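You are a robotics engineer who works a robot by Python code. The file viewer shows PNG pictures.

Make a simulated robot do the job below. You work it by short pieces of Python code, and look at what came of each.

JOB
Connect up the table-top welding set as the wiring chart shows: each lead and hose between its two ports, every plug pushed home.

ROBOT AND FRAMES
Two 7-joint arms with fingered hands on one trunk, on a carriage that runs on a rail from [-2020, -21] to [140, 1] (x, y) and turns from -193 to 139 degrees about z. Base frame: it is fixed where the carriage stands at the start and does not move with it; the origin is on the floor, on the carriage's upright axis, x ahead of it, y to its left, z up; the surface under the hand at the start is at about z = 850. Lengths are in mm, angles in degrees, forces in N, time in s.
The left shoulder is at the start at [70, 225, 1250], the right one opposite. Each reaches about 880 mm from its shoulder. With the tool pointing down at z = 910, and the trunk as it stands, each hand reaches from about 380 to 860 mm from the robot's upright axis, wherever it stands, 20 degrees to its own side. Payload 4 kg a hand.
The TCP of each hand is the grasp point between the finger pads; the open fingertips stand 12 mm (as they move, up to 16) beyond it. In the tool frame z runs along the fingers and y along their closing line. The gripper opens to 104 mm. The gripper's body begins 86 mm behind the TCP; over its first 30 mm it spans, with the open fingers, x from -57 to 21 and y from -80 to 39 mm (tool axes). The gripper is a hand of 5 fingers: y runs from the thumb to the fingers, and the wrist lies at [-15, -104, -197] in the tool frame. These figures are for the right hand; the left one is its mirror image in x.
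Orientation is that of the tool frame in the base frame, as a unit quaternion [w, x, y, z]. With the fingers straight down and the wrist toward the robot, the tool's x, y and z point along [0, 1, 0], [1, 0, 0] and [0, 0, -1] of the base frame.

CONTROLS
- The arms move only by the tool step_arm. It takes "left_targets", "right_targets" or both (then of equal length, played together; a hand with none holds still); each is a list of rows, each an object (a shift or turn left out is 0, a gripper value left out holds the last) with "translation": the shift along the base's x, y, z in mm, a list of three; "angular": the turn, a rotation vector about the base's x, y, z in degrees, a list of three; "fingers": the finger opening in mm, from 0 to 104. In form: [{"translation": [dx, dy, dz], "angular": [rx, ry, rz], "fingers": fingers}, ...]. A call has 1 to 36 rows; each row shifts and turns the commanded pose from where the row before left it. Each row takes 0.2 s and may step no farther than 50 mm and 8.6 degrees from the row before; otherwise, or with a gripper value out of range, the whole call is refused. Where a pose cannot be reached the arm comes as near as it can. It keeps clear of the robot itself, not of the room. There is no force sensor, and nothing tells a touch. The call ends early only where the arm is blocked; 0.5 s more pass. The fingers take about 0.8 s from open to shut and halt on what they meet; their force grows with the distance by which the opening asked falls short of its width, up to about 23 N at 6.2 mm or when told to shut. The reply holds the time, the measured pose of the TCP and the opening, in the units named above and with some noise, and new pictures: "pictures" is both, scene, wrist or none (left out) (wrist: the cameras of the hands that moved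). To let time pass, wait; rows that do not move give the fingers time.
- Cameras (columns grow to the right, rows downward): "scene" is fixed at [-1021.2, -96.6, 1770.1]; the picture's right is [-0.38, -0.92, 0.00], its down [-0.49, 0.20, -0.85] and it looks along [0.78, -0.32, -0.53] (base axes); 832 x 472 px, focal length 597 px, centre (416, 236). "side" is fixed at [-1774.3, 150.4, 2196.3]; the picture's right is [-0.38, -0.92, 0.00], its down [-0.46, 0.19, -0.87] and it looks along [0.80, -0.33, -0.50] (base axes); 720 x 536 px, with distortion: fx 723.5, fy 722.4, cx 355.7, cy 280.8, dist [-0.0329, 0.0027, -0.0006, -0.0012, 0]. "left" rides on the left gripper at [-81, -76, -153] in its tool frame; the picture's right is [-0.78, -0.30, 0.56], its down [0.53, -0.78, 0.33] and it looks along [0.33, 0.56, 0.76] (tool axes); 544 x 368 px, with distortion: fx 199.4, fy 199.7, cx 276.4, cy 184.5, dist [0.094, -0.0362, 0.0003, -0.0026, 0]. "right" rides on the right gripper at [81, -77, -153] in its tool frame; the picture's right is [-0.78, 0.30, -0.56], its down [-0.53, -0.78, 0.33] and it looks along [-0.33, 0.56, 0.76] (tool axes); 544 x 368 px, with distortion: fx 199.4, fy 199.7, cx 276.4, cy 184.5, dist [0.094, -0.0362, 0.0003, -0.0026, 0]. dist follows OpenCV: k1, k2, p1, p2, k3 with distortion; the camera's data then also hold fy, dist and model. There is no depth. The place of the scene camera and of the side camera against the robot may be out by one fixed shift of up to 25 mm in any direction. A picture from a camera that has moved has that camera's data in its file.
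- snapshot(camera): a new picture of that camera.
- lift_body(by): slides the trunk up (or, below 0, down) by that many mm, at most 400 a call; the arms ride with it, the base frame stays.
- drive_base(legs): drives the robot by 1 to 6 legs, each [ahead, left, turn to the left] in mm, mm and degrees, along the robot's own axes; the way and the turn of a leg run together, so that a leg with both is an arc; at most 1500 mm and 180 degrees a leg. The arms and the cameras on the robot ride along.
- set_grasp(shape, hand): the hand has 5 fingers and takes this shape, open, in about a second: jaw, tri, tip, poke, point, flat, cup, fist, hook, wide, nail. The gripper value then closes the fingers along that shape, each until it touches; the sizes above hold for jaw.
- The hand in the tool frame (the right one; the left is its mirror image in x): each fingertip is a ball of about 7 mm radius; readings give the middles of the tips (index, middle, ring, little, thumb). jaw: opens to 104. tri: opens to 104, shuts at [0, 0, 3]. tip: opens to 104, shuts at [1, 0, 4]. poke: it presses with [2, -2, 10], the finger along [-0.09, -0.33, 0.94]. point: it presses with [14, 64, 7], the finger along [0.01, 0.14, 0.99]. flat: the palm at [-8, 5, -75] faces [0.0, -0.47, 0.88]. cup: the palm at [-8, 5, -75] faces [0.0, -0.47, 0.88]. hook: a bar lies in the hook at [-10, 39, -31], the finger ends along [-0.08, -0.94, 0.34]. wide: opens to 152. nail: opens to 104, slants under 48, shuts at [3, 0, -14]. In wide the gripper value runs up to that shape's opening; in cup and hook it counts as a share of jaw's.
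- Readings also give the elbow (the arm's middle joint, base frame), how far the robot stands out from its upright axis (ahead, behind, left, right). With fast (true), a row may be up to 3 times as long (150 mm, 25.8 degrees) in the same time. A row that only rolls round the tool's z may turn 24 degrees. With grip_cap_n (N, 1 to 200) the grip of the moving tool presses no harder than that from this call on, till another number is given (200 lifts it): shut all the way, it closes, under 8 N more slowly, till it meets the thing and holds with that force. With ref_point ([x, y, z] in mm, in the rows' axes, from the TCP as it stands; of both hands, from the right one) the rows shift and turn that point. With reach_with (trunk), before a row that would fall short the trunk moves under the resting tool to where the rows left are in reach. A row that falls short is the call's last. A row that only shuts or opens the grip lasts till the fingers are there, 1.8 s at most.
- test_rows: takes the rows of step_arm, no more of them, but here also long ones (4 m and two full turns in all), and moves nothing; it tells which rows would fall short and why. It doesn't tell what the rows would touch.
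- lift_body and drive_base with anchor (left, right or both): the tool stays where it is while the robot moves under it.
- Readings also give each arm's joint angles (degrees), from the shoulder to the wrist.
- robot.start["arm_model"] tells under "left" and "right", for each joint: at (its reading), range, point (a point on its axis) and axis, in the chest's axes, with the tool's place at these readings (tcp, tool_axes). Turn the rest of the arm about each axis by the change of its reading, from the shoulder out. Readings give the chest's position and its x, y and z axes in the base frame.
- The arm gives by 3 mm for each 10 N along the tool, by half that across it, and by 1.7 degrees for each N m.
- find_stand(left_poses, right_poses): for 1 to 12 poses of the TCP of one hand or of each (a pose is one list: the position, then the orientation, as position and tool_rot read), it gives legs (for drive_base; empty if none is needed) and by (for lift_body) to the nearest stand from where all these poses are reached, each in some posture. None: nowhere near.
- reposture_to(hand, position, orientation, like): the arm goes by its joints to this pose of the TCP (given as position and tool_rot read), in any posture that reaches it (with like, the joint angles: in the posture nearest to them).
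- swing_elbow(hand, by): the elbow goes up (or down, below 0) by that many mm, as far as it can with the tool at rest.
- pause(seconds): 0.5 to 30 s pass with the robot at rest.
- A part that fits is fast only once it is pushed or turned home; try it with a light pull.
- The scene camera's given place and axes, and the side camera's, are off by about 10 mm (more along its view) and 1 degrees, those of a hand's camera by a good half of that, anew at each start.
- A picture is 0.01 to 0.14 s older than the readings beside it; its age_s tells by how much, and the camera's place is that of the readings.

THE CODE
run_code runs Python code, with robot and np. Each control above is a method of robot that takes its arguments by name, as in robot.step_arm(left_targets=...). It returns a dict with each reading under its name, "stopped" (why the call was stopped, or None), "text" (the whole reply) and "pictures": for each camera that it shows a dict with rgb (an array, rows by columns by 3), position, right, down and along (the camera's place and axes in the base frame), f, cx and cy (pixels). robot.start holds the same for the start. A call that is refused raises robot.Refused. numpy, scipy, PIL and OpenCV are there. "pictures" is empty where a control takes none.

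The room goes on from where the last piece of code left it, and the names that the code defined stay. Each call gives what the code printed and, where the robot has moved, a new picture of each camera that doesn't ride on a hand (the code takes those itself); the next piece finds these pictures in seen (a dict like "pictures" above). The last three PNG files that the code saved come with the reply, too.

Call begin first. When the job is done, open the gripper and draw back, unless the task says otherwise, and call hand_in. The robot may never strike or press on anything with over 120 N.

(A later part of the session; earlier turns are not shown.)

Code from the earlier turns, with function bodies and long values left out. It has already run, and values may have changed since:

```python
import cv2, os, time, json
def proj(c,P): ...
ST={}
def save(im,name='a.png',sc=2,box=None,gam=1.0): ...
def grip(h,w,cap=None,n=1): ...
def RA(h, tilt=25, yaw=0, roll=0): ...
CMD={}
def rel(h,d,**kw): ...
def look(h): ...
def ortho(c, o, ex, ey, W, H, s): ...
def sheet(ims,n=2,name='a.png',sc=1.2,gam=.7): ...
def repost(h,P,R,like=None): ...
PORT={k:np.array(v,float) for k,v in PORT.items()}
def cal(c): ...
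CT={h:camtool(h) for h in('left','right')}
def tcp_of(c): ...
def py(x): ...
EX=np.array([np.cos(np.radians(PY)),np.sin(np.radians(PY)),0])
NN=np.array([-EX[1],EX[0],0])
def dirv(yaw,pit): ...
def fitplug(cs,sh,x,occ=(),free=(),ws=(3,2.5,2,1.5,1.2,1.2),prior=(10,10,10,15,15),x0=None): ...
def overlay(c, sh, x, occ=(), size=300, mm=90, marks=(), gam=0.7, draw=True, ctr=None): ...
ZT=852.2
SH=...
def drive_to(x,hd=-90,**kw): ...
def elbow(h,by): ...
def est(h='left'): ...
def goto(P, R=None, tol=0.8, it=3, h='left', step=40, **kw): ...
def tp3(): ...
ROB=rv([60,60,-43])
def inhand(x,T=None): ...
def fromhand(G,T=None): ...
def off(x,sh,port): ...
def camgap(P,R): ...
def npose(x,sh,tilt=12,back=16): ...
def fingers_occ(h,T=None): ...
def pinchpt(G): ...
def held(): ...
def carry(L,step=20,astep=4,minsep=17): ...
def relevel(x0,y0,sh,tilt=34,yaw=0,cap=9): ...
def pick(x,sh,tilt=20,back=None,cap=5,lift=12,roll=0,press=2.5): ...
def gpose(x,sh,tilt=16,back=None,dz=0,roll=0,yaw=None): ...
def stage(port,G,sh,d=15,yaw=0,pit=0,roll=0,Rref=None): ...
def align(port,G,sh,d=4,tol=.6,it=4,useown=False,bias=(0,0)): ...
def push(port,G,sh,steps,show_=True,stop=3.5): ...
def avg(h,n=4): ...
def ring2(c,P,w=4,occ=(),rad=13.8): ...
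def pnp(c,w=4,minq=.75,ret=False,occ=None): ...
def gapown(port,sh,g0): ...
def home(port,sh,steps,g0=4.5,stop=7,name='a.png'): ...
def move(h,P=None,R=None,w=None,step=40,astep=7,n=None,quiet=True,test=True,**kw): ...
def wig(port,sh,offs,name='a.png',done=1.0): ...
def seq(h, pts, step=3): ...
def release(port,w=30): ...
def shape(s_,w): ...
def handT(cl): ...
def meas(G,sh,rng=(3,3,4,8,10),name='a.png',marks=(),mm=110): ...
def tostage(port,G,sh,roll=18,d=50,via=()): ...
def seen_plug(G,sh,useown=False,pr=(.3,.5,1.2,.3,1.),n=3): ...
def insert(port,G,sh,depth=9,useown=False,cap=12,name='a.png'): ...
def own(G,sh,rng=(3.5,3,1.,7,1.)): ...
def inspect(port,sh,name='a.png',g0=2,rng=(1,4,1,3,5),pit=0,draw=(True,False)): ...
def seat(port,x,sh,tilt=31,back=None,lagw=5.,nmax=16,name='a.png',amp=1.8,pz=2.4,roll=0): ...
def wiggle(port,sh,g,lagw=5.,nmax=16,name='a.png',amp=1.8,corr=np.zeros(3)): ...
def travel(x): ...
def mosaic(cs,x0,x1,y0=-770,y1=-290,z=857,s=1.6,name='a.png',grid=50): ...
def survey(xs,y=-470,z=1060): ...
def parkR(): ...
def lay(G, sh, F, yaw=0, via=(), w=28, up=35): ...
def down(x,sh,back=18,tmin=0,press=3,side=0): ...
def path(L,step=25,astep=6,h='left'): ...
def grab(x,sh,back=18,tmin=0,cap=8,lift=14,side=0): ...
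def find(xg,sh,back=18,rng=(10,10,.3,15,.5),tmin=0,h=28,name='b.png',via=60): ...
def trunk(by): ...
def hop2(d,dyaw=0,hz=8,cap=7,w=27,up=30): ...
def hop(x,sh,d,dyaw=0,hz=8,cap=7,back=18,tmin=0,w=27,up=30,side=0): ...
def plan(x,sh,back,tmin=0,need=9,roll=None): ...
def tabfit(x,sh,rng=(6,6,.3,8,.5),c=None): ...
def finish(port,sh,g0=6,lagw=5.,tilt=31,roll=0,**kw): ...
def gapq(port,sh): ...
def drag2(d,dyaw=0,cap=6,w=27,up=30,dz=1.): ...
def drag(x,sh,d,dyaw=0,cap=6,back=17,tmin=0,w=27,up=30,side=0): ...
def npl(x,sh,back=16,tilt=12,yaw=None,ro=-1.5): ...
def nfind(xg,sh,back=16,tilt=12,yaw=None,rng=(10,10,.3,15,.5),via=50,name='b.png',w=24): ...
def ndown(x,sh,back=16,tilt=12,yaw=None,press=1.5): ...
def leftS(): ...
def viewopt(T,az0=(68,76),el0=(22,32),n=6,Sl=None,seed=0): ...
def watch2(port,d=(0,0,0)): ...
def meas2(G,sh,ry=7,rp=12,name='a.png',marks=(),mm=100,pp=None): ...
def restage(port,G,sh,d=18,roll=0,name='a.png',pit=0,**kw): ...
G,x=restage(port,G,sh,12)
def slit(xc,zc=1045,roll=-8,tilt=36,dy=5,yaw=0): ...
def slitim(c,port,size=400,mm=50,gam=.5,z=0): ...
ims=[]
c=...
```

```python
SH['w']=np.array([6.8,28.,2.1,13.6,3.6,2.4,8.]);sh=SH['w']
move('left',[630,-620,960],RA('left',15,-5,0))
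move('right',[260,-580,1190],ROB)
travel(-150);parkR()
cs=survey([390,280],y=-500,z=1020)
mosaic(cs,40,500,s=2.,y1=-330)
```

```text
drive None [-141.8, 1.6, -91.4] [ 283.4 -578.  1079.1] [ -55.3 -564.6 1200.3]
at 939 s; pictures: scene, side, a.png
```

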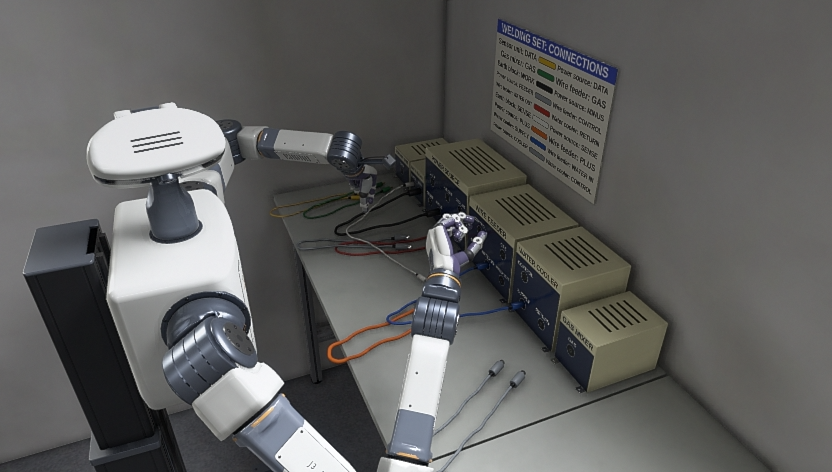

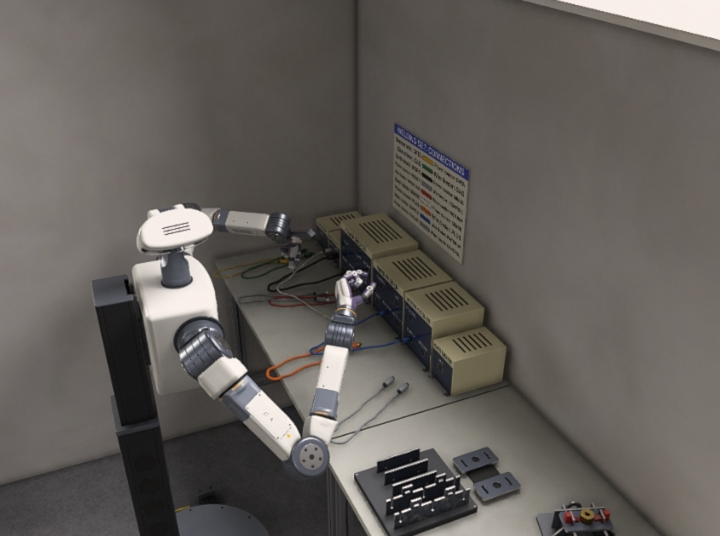

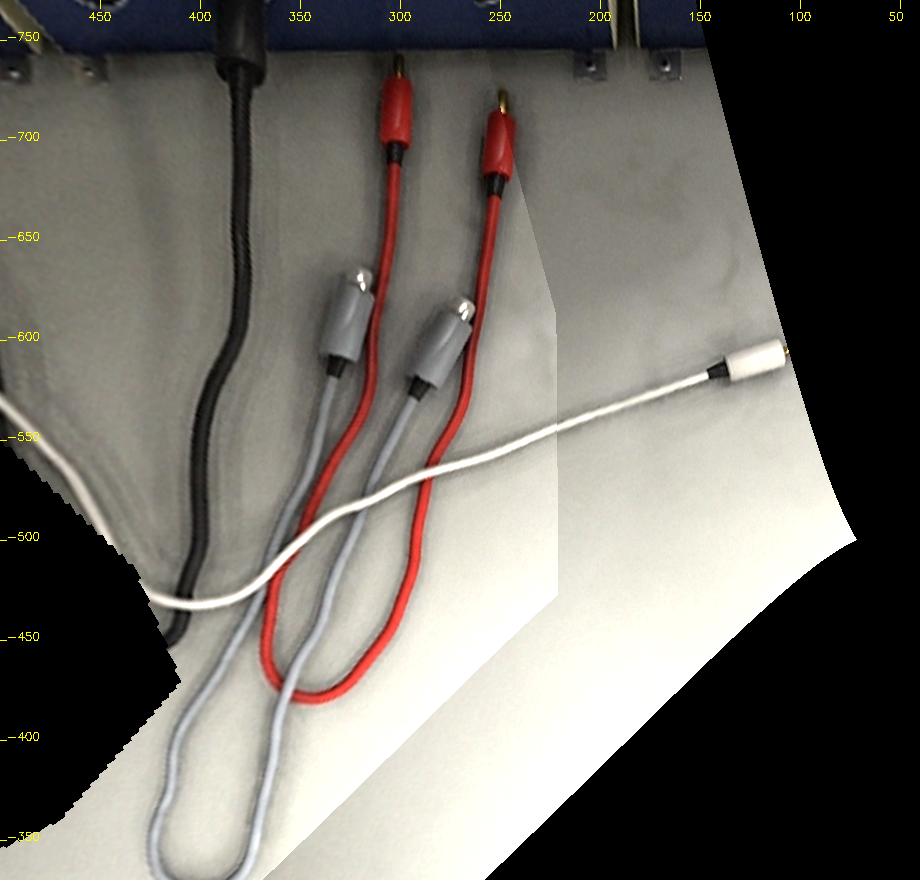

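```python
print(ST['right_elbow'],ST['right_joint angles'],ST['left_elbow'],ST['chest position'])
move('right',[-142+40,-560,1200],ROB)
if ST['right_elbow'][2]<1080: elbow('right',150)
print(ST['right_elbow'],ST['right_joint angles'])
shape('nail',24)
x=nfind([107,-593,-76],sh,back=17,tilt=22,via=60)
```

```text
[-567.6, -240.6, 978.6] [35.1, 35.8, -30.7, 123.7, -114.0, 17.8, 95.0] [405.4, -179.5, 1195.6] [-143.3, -2.2, 1197.9]
elbow right None [-510.9, -298.5, 986.3] [46.4, 25.7, -47.9, 120.3, -162.2, 20.0, 137.9] [ 1.4  0.3 -2.4]
[-510.9, -298.5, 986.3] [46.4, 25.7, -47.9, 120.3, -162.2, 20.0, 137.9]
camgap 116.2
plug [ 110.6 -593.5  859.   -72.9    0. ] [0.8] rings 6
at 948 s; pictures: scene, side, b.png
```

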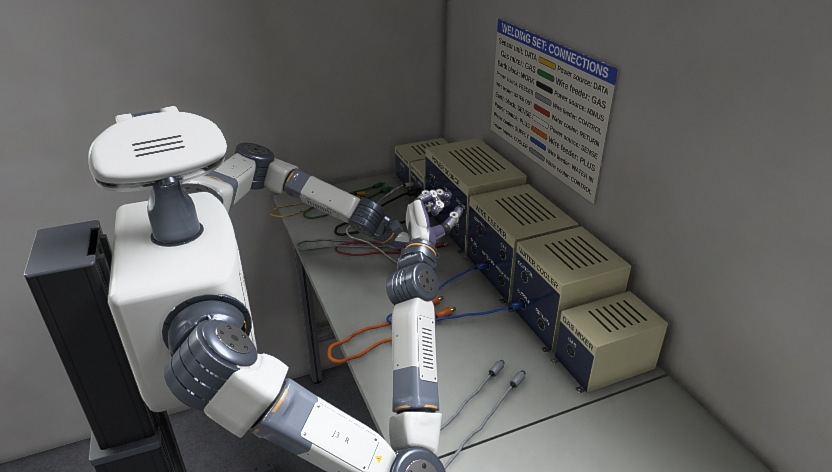

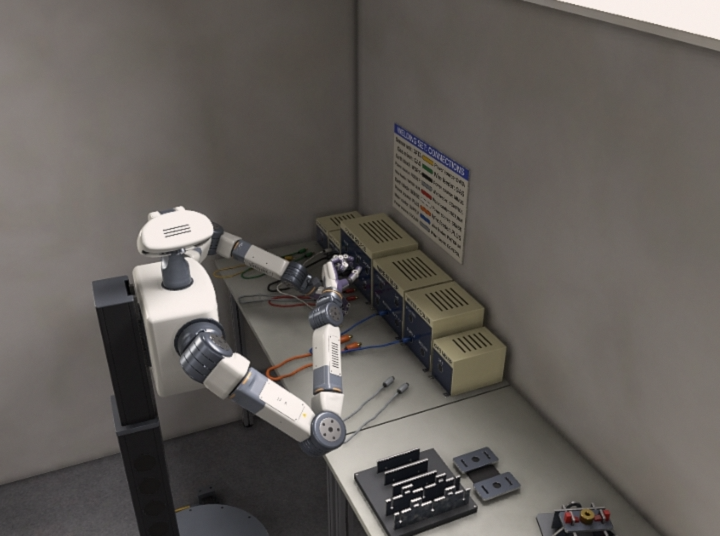

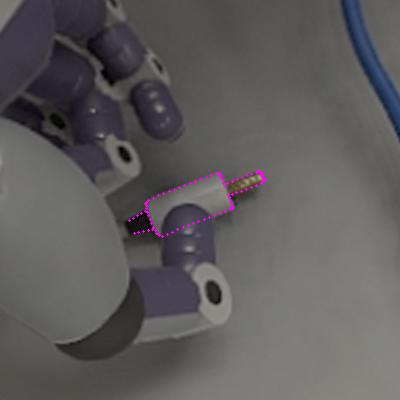

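```python
def ngrab(x,sh,back=17,tilt=16,yaw=None,cap=6,maxdz=3.,lift=24):
    G,dz=ndown(x,sh,back,tilt,yaw)
    if dz>maxdz: rel('left',[0,0,25],step=10);raise RuntimeError('stopped high %.1f'%dz)
    grip('left',0,cap=cap);rel('left',[0,0,lift],step=8,test=False);print('lifted',tp3(),round(held(),1))
    tp=np.array(ST['left_fingertips']);mid=(tp[0]+tp[4])/2;d=G[1].copy();d[1]*=.3;d/=np.linalg.norm(d)
    return (mid+[0,0,-.5]+d*((G[0]-mid)@G[1]),d)
G=ngrab(x,sh,17,22);print(G)
ok=carry([([200,-560,930],RA('left',22,-50,0)),([330,-540,970],RA('left',22,-15,0))],step=14,astep=4,minsep=18)
c=cal(look('left'));save(overlay(c,sh,fromhand(G,tcp_of(c)),(),400,100,draw=True),'a.png',1)
```

```text
z 5.7 lag 0.5; z 4.2 lag 1.6;[[-2.6, 19.5, -13.8], [8.4, -2.8, -47.2], [-2.3, -19.2, -15.2]]
G (array([-18.3,  -1.2,  -2.3]), array([-0.9, -0. ,  0.4])) [ 0.  -1.1 -9.6] [0.7]
Traceback (most recent call last):
  File "code134", line 7, in <module>
    G=ngrab(x,sh,17,22);print(G)
  File "code134", line 3, in ngrab
    if dz>maxdz: rel('left',[0,0,25],step=10);raise RuntimeError('stopped high %.1f'%dz)
                                              ^^^^^^^^^^^^^^^^^^^^^^^^^^^^^^^^^^^^^^^^^^
RuntimeError: stopped high 4.2
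at 951 s; pictures: scene, side
```

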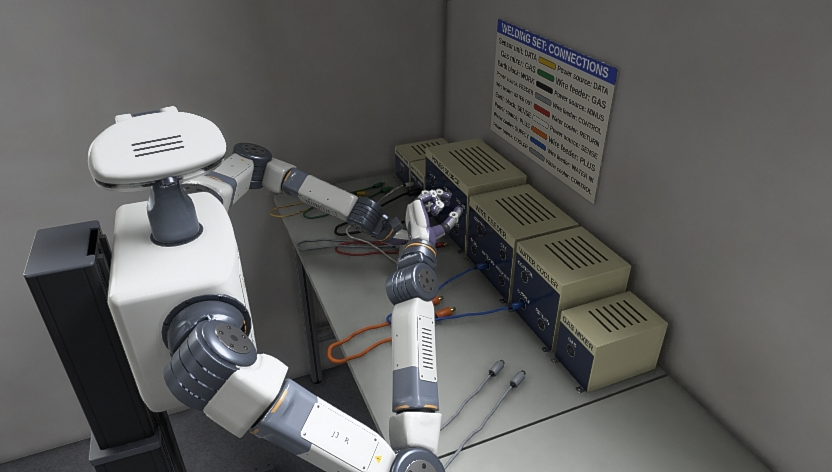

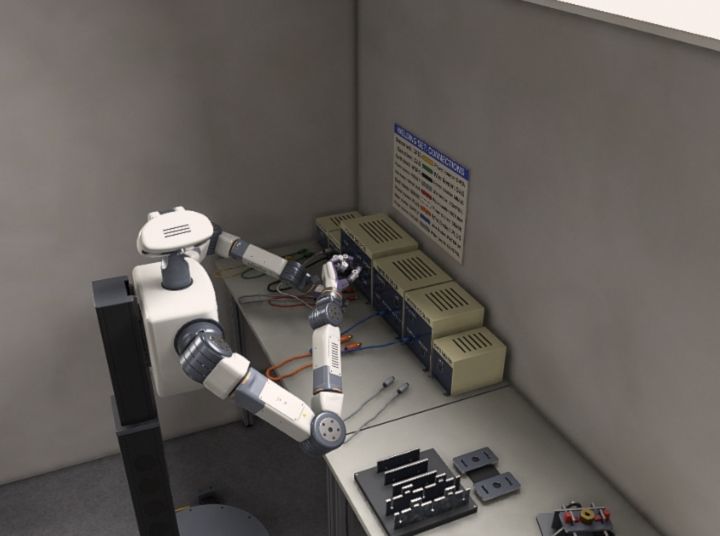

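```python
def ndown(x,sh,back=16,tilt=12,yaw=None):
    P,R=npl(x,sh,back,tilt,yaw);assert camgap(P,R)>6,camgap(P,R)
    move('left',P+[0,0,20],R,step=15);goto(P+[0,0,9],R,step=10,it=2);l0=est()[2]-CMD['left'][0][2]
    for k in range(6):
        rel('left',[0,0,-6. if k==0 else -2.5],test=False);z=est()[2];lag=z-CMD['left'][0][2]-l0
        print(' z',round(z-P[2],1),'lag',round(lag,1),end=';')
        if lag>3.2 or (lag>1.4 and z-P[2]<1): break
    print(tp3())
    x,c,sc_=tabfit(x,sh,(3,3,.3,4,.5),pnp(look('left')));T=handT(c);G=inhand(x,T);print('pinch',pinchpt(G),G[0],sc_)
    return G,z-P[2]
G=ngrab(x,sh,17,22);print(G)
ok=carry([([200,-560,930],RA('left',22,-50,0)),([330,-540,970],RA('left',22,-15,0))],step=14,astep=4,minsep=18)
c=cal(look('left'));save(overlay(c,sh,fromhand(G,tcp_of(c)),(),400,100,draw=True),'a.png',1)
```

```text
z 1.8 lag -1.2; z -0.1 lag -0.6; z -2.0 lag -0.0; z -2.3 lag 2.2;[[-2.6, 19.5, -13.8], [8.4, -2.8, -47.2], [-2.7, -19.7, -16.5]]
pinch [  0.   -0.1 -16.1] [-19.3  -0.   -8.3] [0.7]
lifted [[-3.5, 10.2, -12.7], [7.5, -3.2, -53.8], [-2.7, -14.2, -16.3]] 24.4
(array([-19.2,  -2. ,  -8.5]), array([-0.9,  0. ,  0.4]))
carried; tips apart 25.0 width 8.2
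at 964 s; pictures: scene, side, a.png
```

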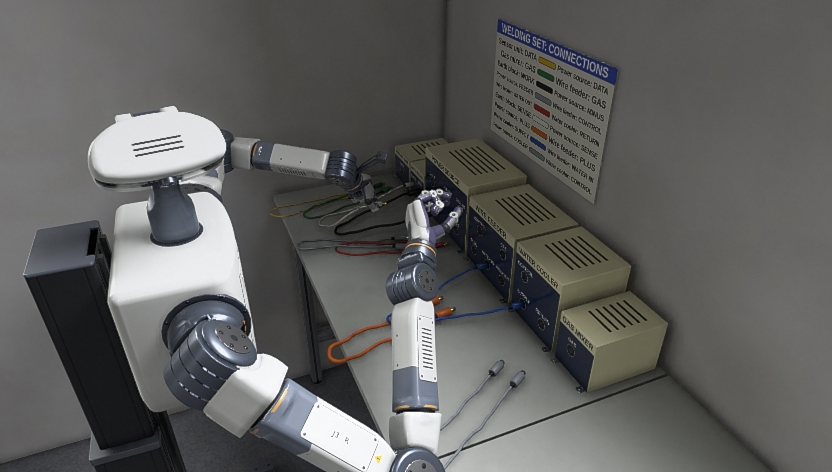

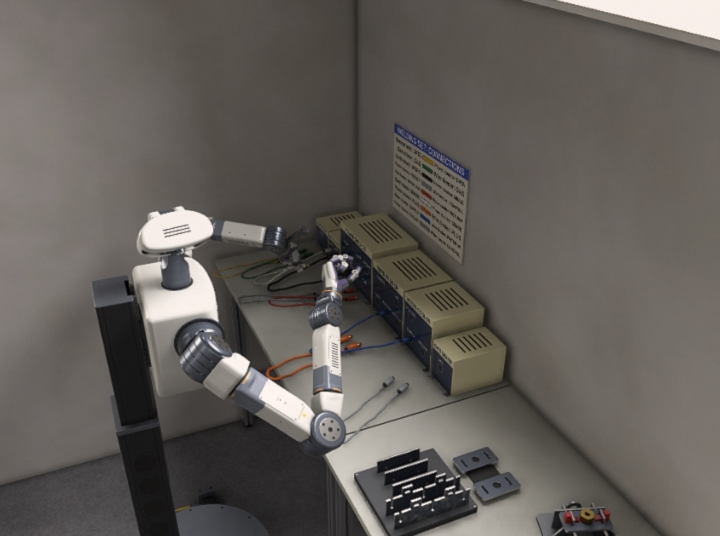

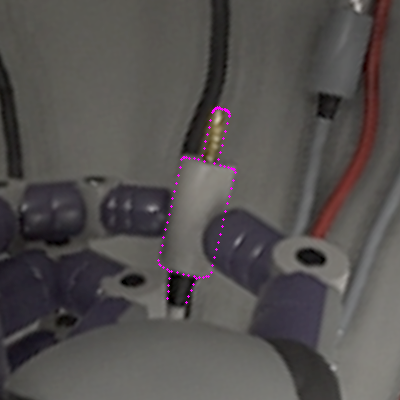

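```python
drive_to(0)
x0_=ST['robot x, y, heading'][0]
repost('right',[x0_+60,-560,1200],ROB,like=[64,3.7,-78.9,85,-81.8,-19.5,63])
port='PS_SENSE'
def tostage2(port,G,sh,roll=22,d=22,via=(),wd=(0,0,0),minsep=None,w=None):
    tl=np.degrees(np.arcsin(G[1][2]));P,R=stage(port,G,sh,d,roll=roll,Rref=RA('left',tl,0))
    gs=[round(camgap(P-NN*k,R),1) for k in(0,d,d+8,d+sh[3])];print('gaps',gs);assert min(gs[:3])>7
    ok=carry(list(via)+[(P+[0,35,8],R),(P,R)],step=14,astep=3.5,minsep=minsep or 11+sh[0]);assert ok
    (w or watch2)(port,wd)
    G,x,cs,scs=meas2(G,sh,marks=[PORT[port]]);print('off',off(x,sh,port),scs,'pinch',pinchpt(G),G[1].round(2).tolist(),[c.get('nring') for c in cs],round(held(),1))
    return G,x
G,x=tostage2(port,G,sh,roll=22,d=18,via=[([470,-560,950],RA('left',22,0,8))])
```

```text
drive None [4.4, 0.3, -91.5] [ 474.9 -538.6  971.2] [  45.  -557.6 1198.1]
None [  64.4 -560.7 1200.1] [95.1, 34.0, -102.2, 118.6, -46.1, -38.6, 54.2] [-404.2, -350.4, 1212.1]
gaps [np.float64(22.2), np.float64(8.1), np.float64(5.5), np.float64(5.5)]
Traceback (most recent call last):
  File "code136", line 12, in <module>
    G,x=tostage2(port,G,sh,roll=22,d=18,via=[([470,-560,950],RA('left',22,0,8))])
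        ~~~~~~~~^^^^^^^^^^^^^^^^^^^^^^^^^^^^^^^^^^^^^^^^^^^^^^^^^^^^^^^^^^^^^^^^^
  File "code136", line 7, in tostage2
    gs=[round(camgap(P-NN*k,R),1) for k in(0,d,d+8,d+sh[3])];print('gaps',gs);assert min(gs[:3])>7
                                                                                     ^^^^^^^^^^^^^
AssertionError
at 969 s; pictures: scene, side
```

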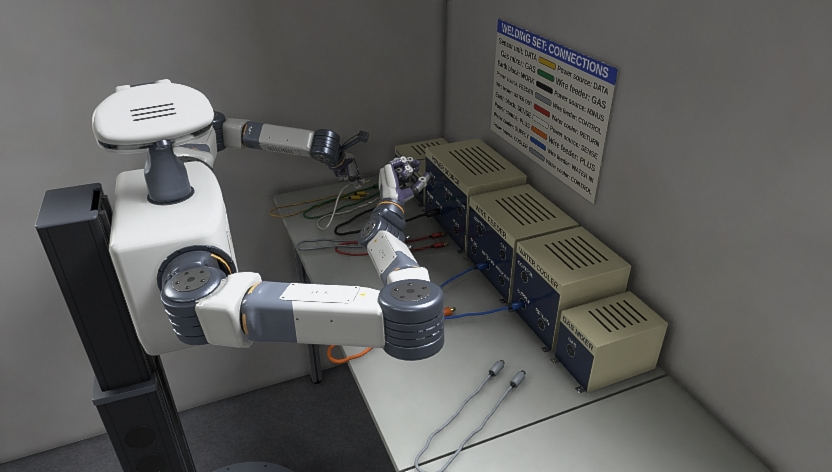

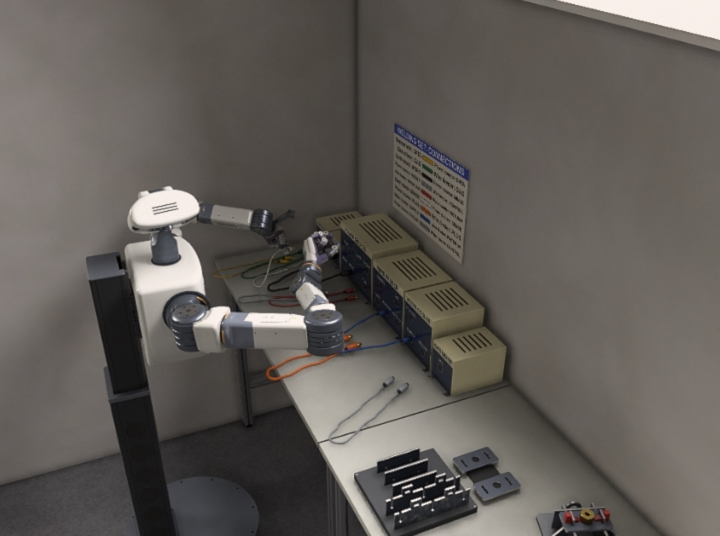

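```python
tl=np.degrees(np.arcsin(G[1][2]));print(tl)
for pit in(0,2,4):
    print(pit,[(r,round(min(camgap(stage(port,G,sh,d,roll=r,pit=pit,Rref=RA('left',tl,0))[0],stage(port,G,sh,d,roll=r,pit=pit,Rref=RA('left',tl,0))[1]) for d in(4,-2,-8)),1)) for r in(22,25,28,31,34)])
def insert3(port,G,sh,depth=8,useown=True,cap=10,name='a.png',pit=0,need=6):
    P,R=stage(port,G,sh,9,pit=pit);gm=min(camgap(P-NN*k,R) for k in(0,9,9+depth));assert gm>need,gm
    e=est()-CMD['left'][0];move('left',P-e,R,step=10,astep=3)
    x,cs,occ=align(port,G,sh,d=4,it=5,useown=useown);t=[overlay(cs[1],sh,x,occ,300,66,[PORT[port]],ctr=PORT[port]+NN*18,gam=.55)]
    d0=off(x,sh,port)[1];c0=CMD['left'][0].copy();p0=est()
    for k,(s_,wx,wz) in enumerate([(d0+1,0,0),(d0+4,0,0),(d0+6.5,0,0),(d0+9,0,0),(d0+depth+2,1,1),(d0+depth+2,-1.5,-1),(d0+depth+2.5,0,0)]):
        if k==3: grip('left',0,cap=cap)
        move('left',c0-NN*s_+EX*wx+[0,0,wz],test=False,step=3);adv=(p0-est())@NN;lag=s_-adv
        print('  in',round(adv-d0,1),'lag',round(lag,1),'apart',round(held(),1),end=';')
        if k in(1,3): t.append(overlay(pnp(avg('right',2)),sh,x,occ,300,66,[PORT[port]],draw=False,ctr=PORT[port]+NN*18,gam=.55))
        if held()<12+sh[0] or (lag>3.5 and adv-d0<3.5) or adv-d0>depth: break
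    t.append(overlay(pnp(avg('right',2)),sh,x,occ,300,66,[PORT[port]],draw=False,ctr=PORT[port]+NN*18,gam=.55));sheet(t,4,name,1,gam=1);print()
    return adv-d0,lag
def tostage2(port,G,sh,roll=22,d=22,via=(),wd=(0,0,0),minsep=None,w=None,pit=0,need=6):
    tl=np.degrees(np.arcsin(G[1][2]));P,R=stage(port,G,sh,d,roll=roll,pit=pit,Rref=RA('left',tl,0))
    gs=[round(camgap(P-NN*k,R),1) for k in(0,d,d+8,d+sh[3])];print('gaps',gs);assert min(gs[:3])>need
    ok=carry(list(via)+[(P+[0,35,8],R),(P,R)],step=14,astep=3.5,minsep=minsep or 11+sh[0]);assert ok
    (w or watch2)(port,wd)
    G,x,cs,scs=meas2(G,sh,marks=[PORT[port]]);print('off',off(x,sh,port),scs,'pinch',pinchpt(G),G[1].round(2).tolist(),[c.get('nring') for c in cs],round(held(),1))
    return G,x
```

```text
21.936826633906737
0 [(22, np.float64(5.5)), (25, np.float64(5.8)), (28, np.float64(5.6)), (31, np.float64(5.0)), (34, np.float64(3.9))]
2 [(22, np.float64(6.5)), (25, np.float64(6.7)), (28, np.float64(6.6)), (31, np.float64(5.9)), (34, np.float64(4.9))]
4 [(22, np.float64(9.4)), (25, np.float64(9.6)), (28, np.float64(9.4)), (31, np.float64(8.9)), (34, np.float64(8.1))]
at 969 s; pictures: none, as the robot has not moved
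```

```python
G,x=tostage2(port,G,sh,roll=24,d=16,pit=3,via=[([455,-590,945],RA('left',24,0,10))])
```

```text
gaps [np.float64(26.9), np.float64(13.8), np.float64(7.9), np.float64(5.5)]
carried; tips apart 25.0 width 8.2
off [ 0.1 18.4  0.1  0.6  7.6] [0.8 0.6] pinch [  0.   -0.9 -13.3] [-0.95, -0.05, 0.3] [3, 3] 25.1
at 977 s; pictures: scene, side, a.png
```

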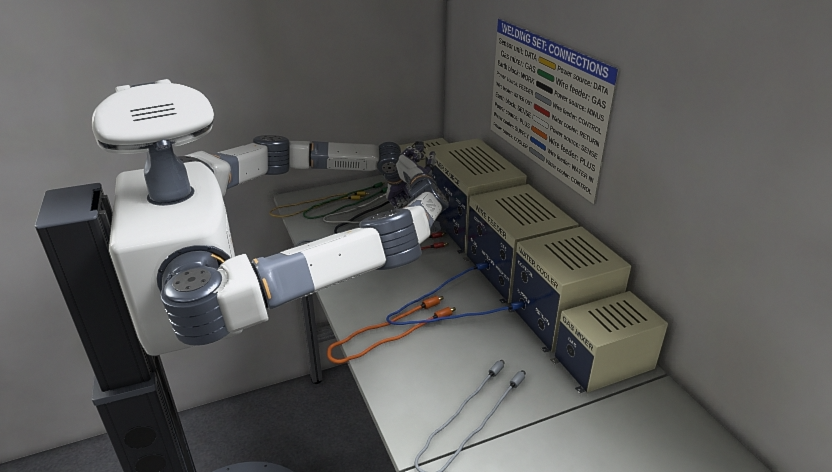

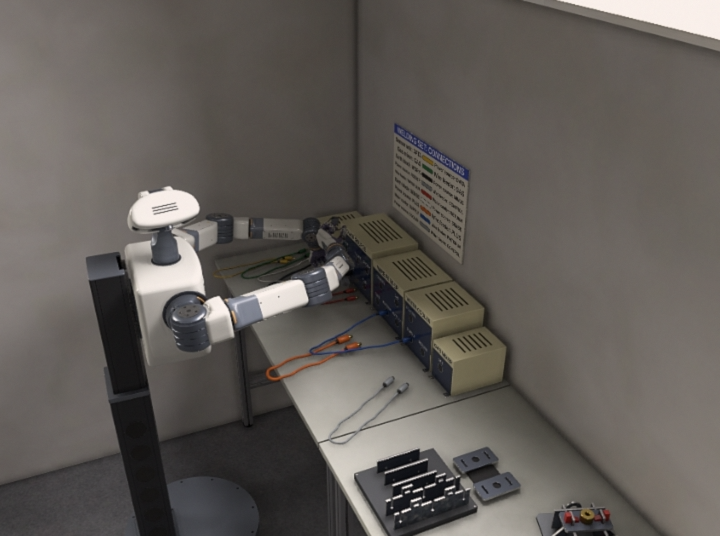

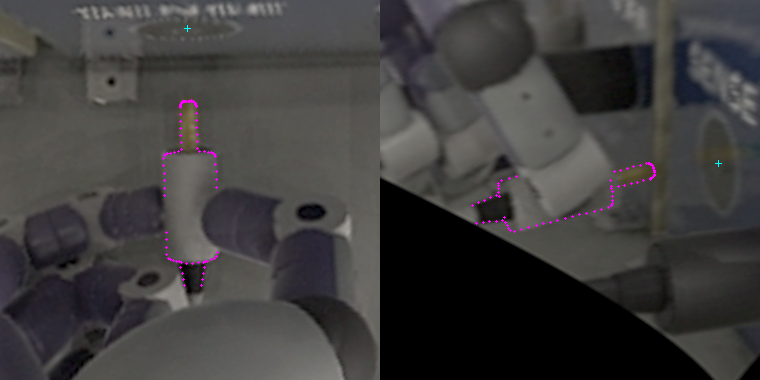

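```python
r_=insert3(port,G,sh,depth=8,useown=True,cap=8,pit=6,need=5);print(r_)
```

```text
off [1.3 9.1 1.6 0.4 6. ] by readings [ 0.7  8.  -0. ] [0.7 0.7] 25.5
 off [-1.9  2.1  0.9  0.1  5.6] by readings [-1.9  2.1  1.6] [0.6 0.7] 25.5
 off [-0.3  3.9  0.3  1.2  5.6] by readings [-0.3  4.3 -1. ] [0.5 0.7] 25.5
  in 1.0 lag 0.0 apart 25.6;  in 3.3 lag 0.7 apart 25.5;  in 5.0 lag 1.5 apart 24.7;  in 7.0 lag 2.0 apart 24.1;  in 7.1 lag 2.9 apart 24.1;  in 8.4 lag 1.6 apart 22.9;
(np.float64(8.435973977732786), np.float64(1.564026022267214))
at 983 s; pictures: scene, side, a.png
```

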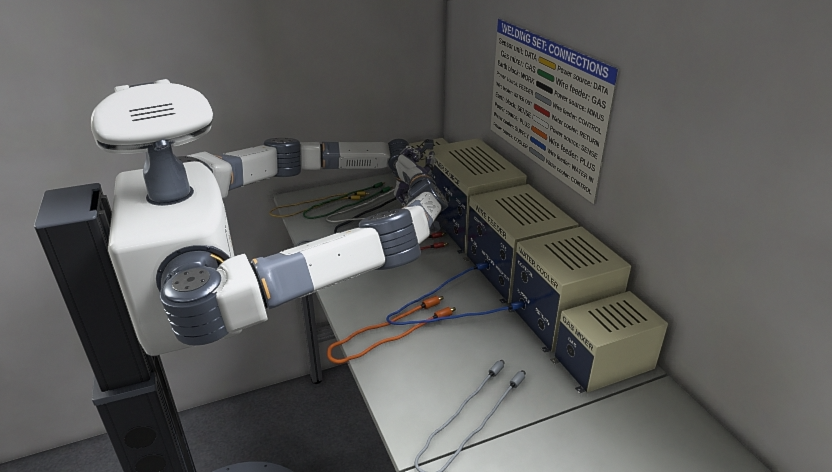

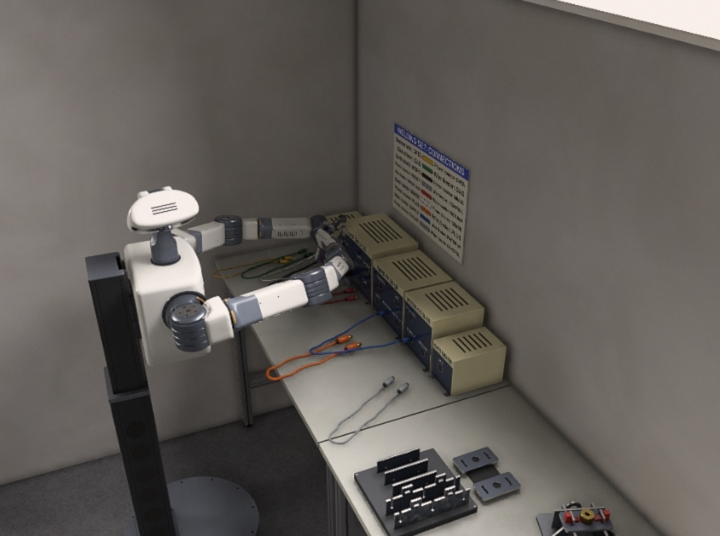

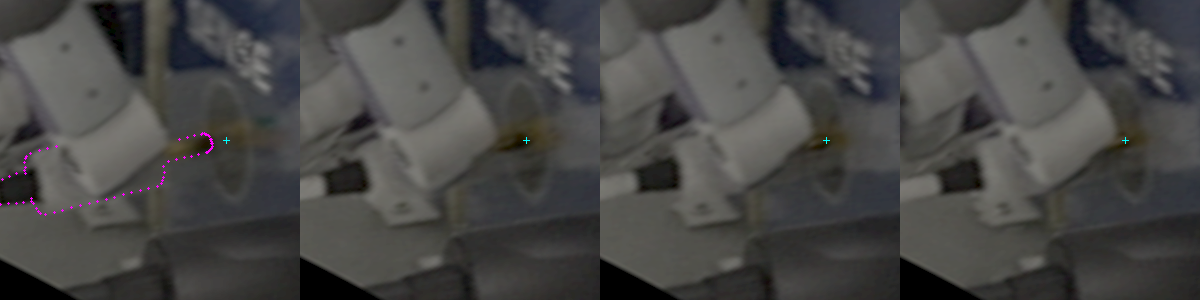

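```python
x=finish(port,sh,g0=5,roll=6,nmax=16,amp=2.2)
```

```text
PS_SENSE gap 6.4 off [-0.4  6.4 -0.6] [1.7 3.1] [0.8 0.7]
gap,lag [(7.0, 1.2), (5.3, 3.8), (5.5, 3.7), (5.0, 4.1), (5.5, 5.5), (4.0, 5.1), (4.7, 5.2), (3.0, 3.7), (0.8, 4.1), (0.0, 3.1), (-0.3, 3.9), (2.0, 6.4), (4.2, 6.2), (1.7, 5.9), (0.5, 6.2), (5.0, 6.4)] apart 20.5
seated False
at 1010 s; pictures: scene, side, b.png
```

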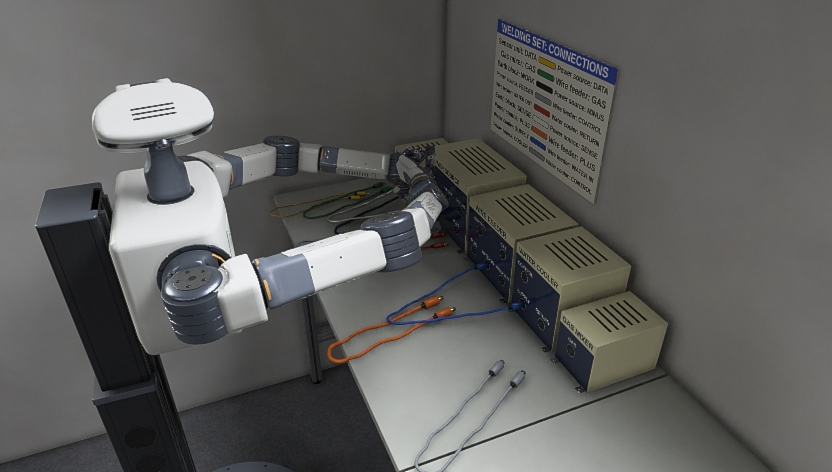

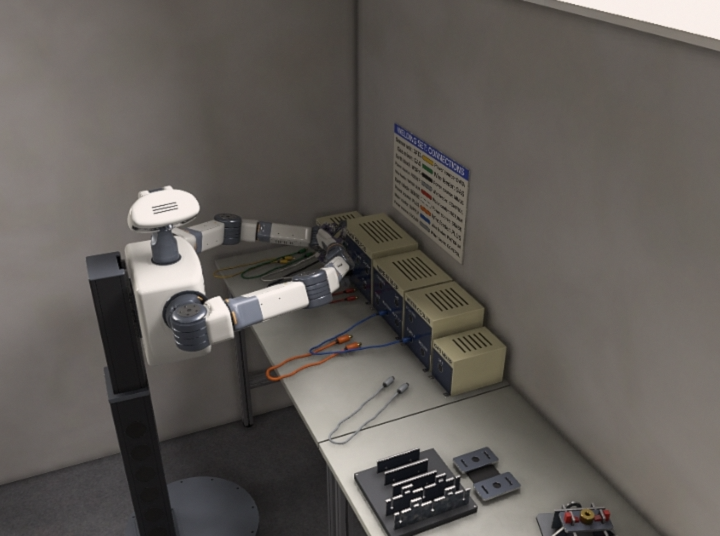

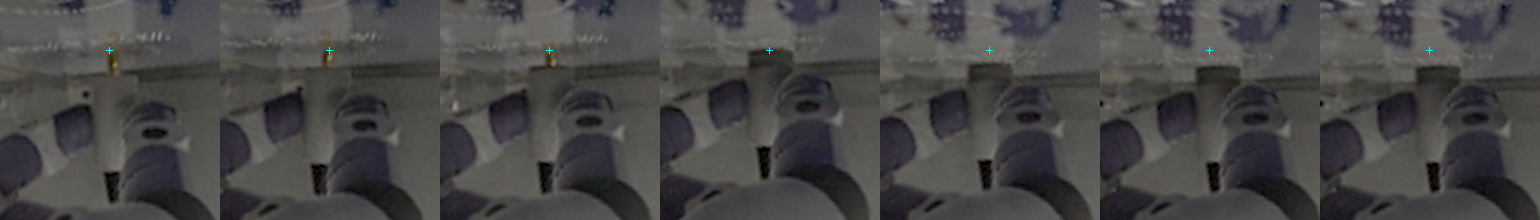

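```python
release(port,30);x=inspect(port,sh,g0=0)
move('right',CMD['right'][0]+[-80,60,0]);move('right',[ST['robot x, y, heading'][0]+60,-560,1200],ROB)
move('left',[500,-620,960],RA('left',15,-10,0))
cs=survey([540,420,320],y=-500,z=1030)
mosaic(cs,140,700,s=1.9,y1=-290,name='b.png')
```

```text
PS_SENSE gap -1.7 off [-0.4 -1.7  0.5] [0.1 0.3] [0.7 0.8]
at 1022 s; pictures: scene, side, a.png, b.png
```

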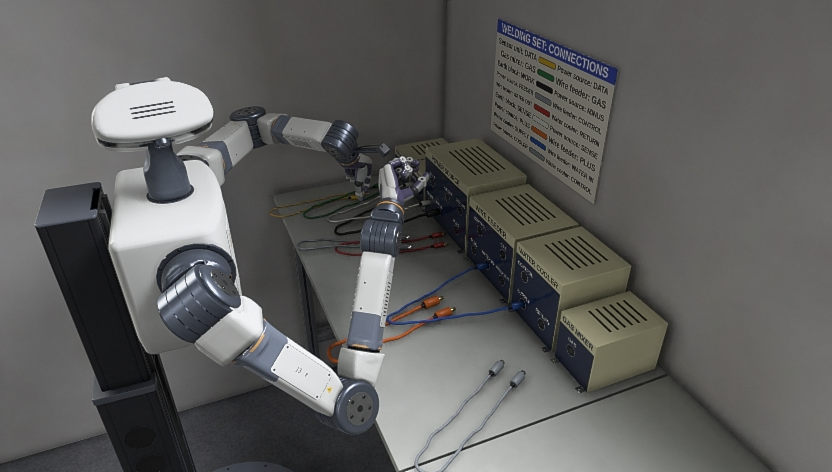

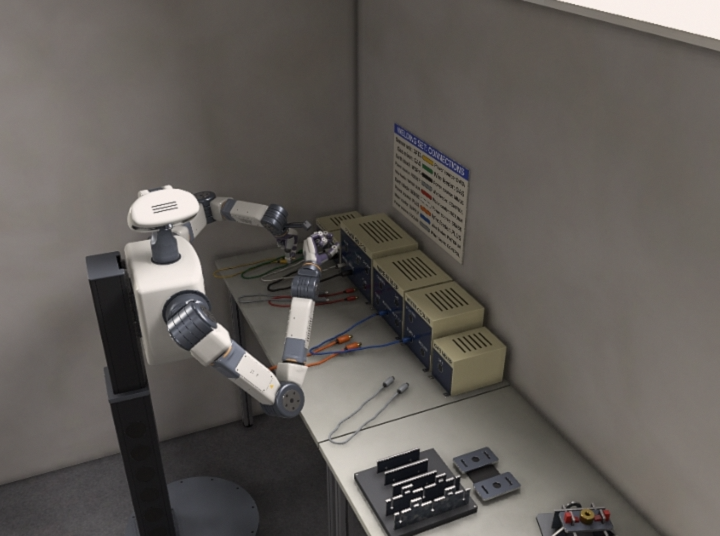

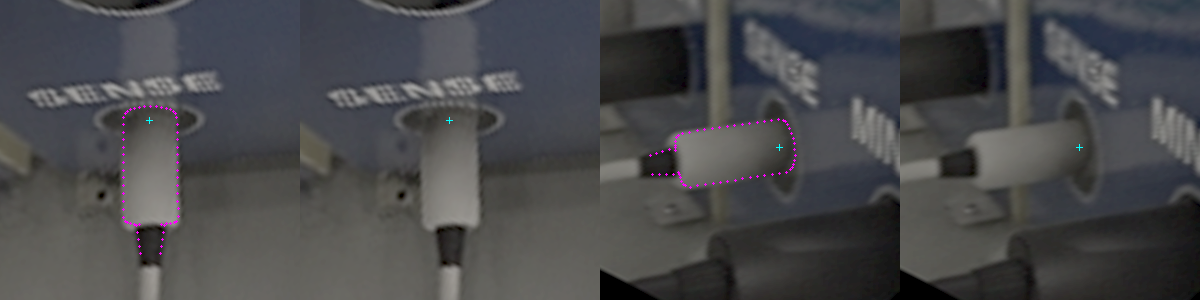

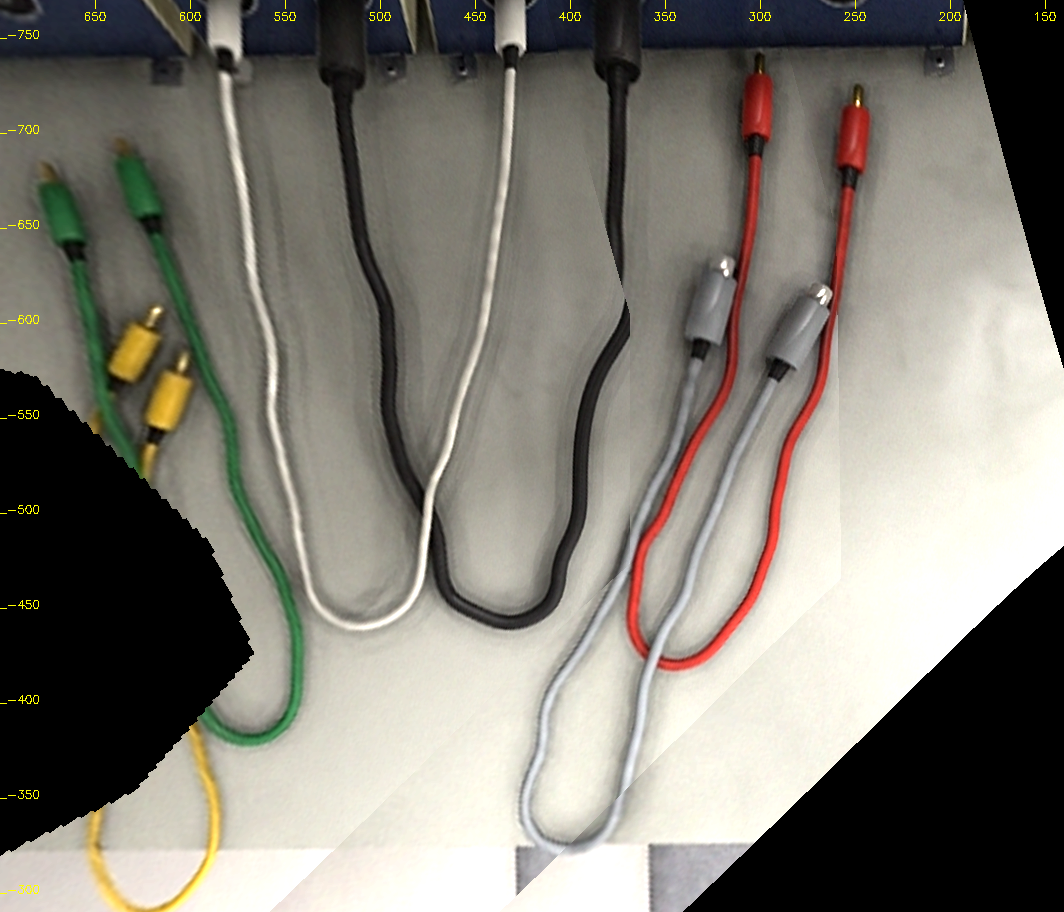

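```python
def tpl(x,sh,back,tilt,yaw=None):
    R=RA('left',tilt,x[3] if yaw is None else yaw,-2);Gp=x[:3]-dirv(x[3],0)*back;Gp[2]=max(ZT+7.3,ZT+sh[0]-1.5);return Gp-R@np.array([0,-1,3.6]),R
def tfind(xg,sh,back=18,tilt=30,yaw=None,rng=(10,10,.3,15,.5),via=50,name='b.png',minsc=.5):
    xg=np.array([xg[0],xg[1],ZT+sh[0],xg[2],0.]);P,R=tpl(xg,sh,back,tilt,yaw);print('camgap',round(camgap(P,R),1));assert camgap(P,R)>8
    if via: move('left',P+[0,25,via+15],R,step=30,astep=6)
    move('left',P+[0,8,26]+R[:,1]*7,R,step=20)
    c=pnp(avg('left',2));x,c,sc_=tabfit(xg,sh,rng,c);print('plug',x,sc_,'rings',c.get('nring'))
    if name: save(overlay(c,sh,x,(),400,140),name,1)
    if sc_[0]<minsc: raise RuntimeError('poor fit')
    return x
def tdrag(x,sh,d,dyaw=0,back=18,tilt=30,yaw=None,cap=6,w=None,up=30,hz=0):
    P,R=tpl(x,sh,back,tilt,yaw);assert camgap(P,R)>8
    move('left',P+[0,0,20],R,step=15);goto(P+[0,0,5],R,step=10,it=2);rel('left',[0,0,-6.],step=3,test=False);print('down',est()-P)
    (hop2(d,dyaw,hz,cap,w or 2*sh[0]+13,up) if hz else drag2(d,dyaw,cap,w or 2*sh[0]+13,up,dz=.5));return np.r_[x[0]+d[0],x[1]+d[1],x[3]+dyaw]
move('left',[400,-570,1060],RA('left',20,-10));drive_to(-130)
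sh=SH['s'];shape('tip',27)
x=tfind([250,-710,-5],sh,tilt=28)
xr1=tdrag(x,sh,(-55,62),-5,tilt=28)
x=tfind([301,-728,-2],sh,back=20,tilt=32,name='a.png',via=30)
```

```text
drive None [-131.2, -1.3, -91.5] [ 264.  -573.9 1060.9] [ -72.6 -561.5 1200.2]
camgap 50.0
plug [ 249.2 -709.5  859.3   -6.3    0. ] [0.8] rings 5
down [-0.6 -0.6 -0. ]
drag: tips apart 24.9 25.9 press -2.1
camgap 41.4
plug [ 300.6 -725.1  859.3   -3.4   -0. ] [0.8] rings 6
at 1041 s; pictures: scene, side, b.png, a.png
```

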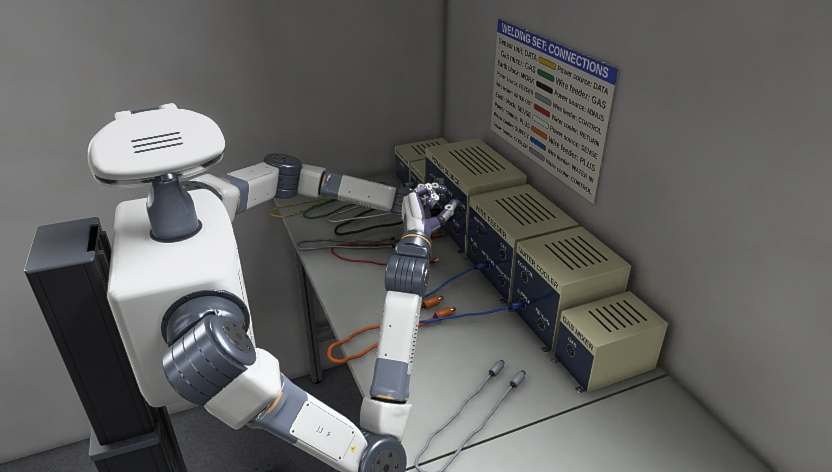

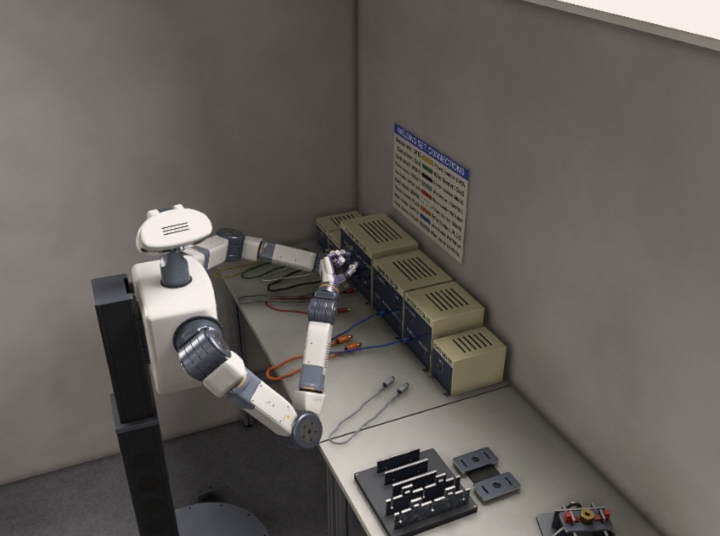

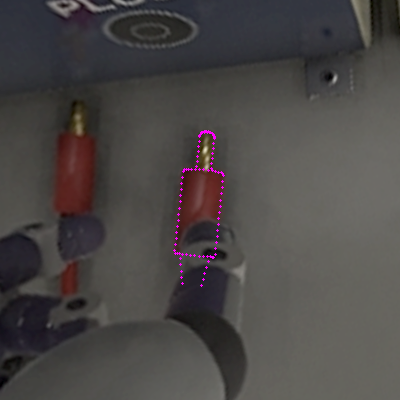

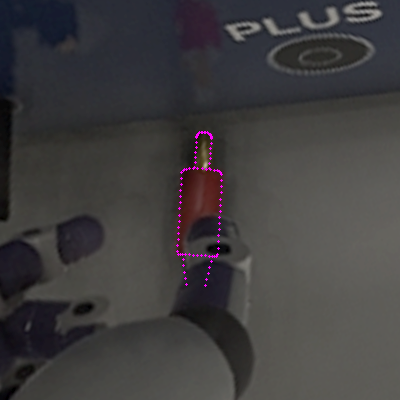

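```python
xr2=x.copy()
rel('left',[0,30,30]);sh=SH['g'];shape('tri',32)
move('left',[305,-585,915],RA('left',15,-25,-4))
c=pnp(avg('left',6));x,c,sc_=tabfit([272,-610,0,-28,0],sh,(12,12,.3,15,.5),c);print(x,sc_)
x3,s4,sc_=fitplug([c],sh,x,fingers_occ('left',tcp_of(c)),free=(0,1,2,3),ws=(2,1.5,1.2,1.2),prior=(5,5,.03,8,.03));print(x3,s4,sc_)
sheet([overlay(c,sh,x,(),450,90),overlay(c,s4,x3,(),450,90),overlay(c,s4,x3,(),450,90,draw=False)],3,'a.png',1,gam=1)
```

```text
[ 274.5 -606.1  861.8  -26.8    0. ] [0.5]
[ 273.8 -607.3  861.8  -26.5    0. ] [ 9.4 33.6  5.9 10.5  4.6  3.3 10. ] [0.7]
at 1046 s; pictures: scene, side, a.png
```

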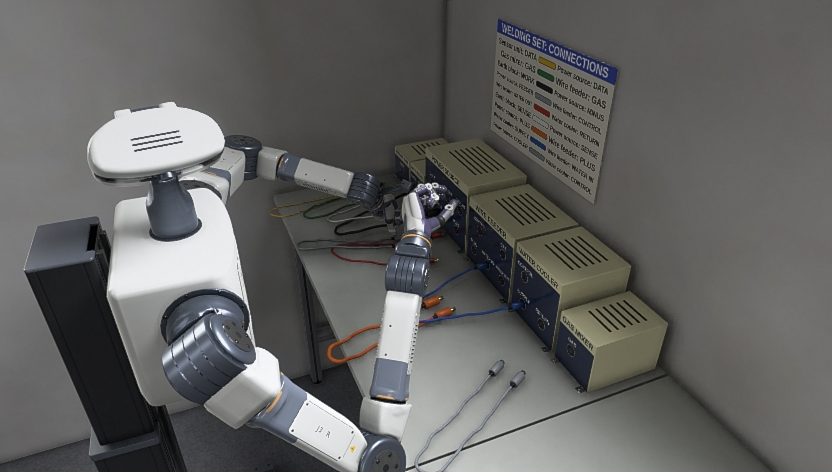

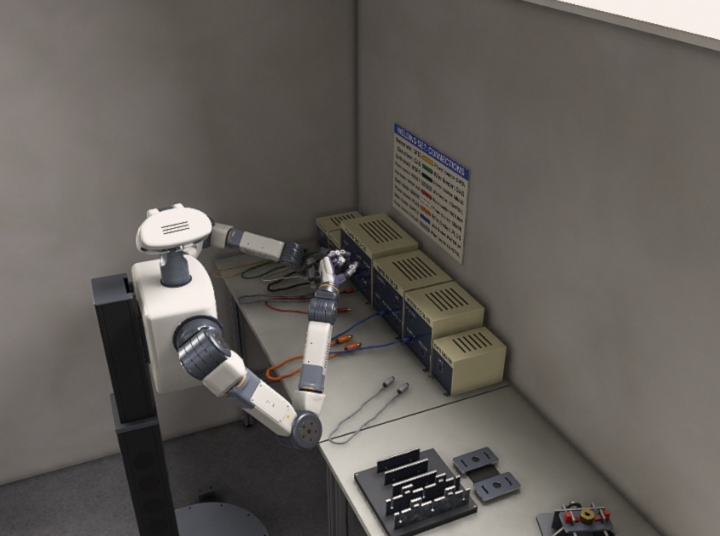

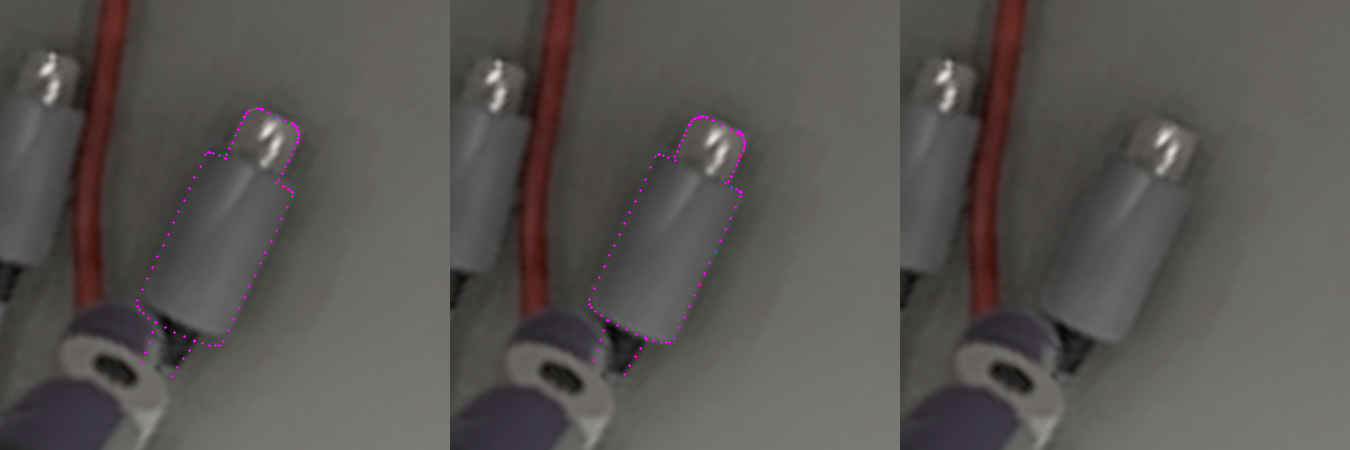

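```python
SH['g']=np.array([9.4,33.6,5.9,10.5,4.4,3.0,9.]);sh=SH['g'];x=x3
grip('left',29,cap=200)
G=grab(x,sh,20,10,cap=9,side=-1)
if held()>24:
    ok=lay(G,sh,(412,-612),-10,via=[([290,-585,915],RA('left',10,-22,-2)),([395,-585,925],None)],w=29);print(ok)
rel('left',[0,20,20]);sh=SH['s'];shape('tip',27)
x=tfind([xr2[0],xr2[1],xr2[3]],sh,back=20,tilt=32,name='a.png',via=50)
xr2=tdrag(x,sh,(-32,45),-5,back=20,tilt=32)
move('left',[300,-600,960],RA('left',15,-15,0))
cs=survey([400,280,200],y=-500,z=1030)
mosaic(cs,-20,500,s=2,y1=-290,name='b.png')
```

```text
down: tilt 10.0 err [ 0.1 -0.8 -0.5] pinch [ 0.  -1.5  2. ] back 18.9
lifted: tips [[-9.0, 14.1, 2.9], [9.7, 13.2, 2.9], [0.0, -14.7, 3.1]]
carried; tips apart 28.8 width 12.7
True
camgap 46.3
plug [ 300.3 -724.6  859.3   -4.2    0. ] [0.8] rings 6
down [-0.1  0.8  0.6]
drag: tips apart 25.5 24.7 press -0.4
at 1079 s; pictures: scene, side, a.png, b.png
```

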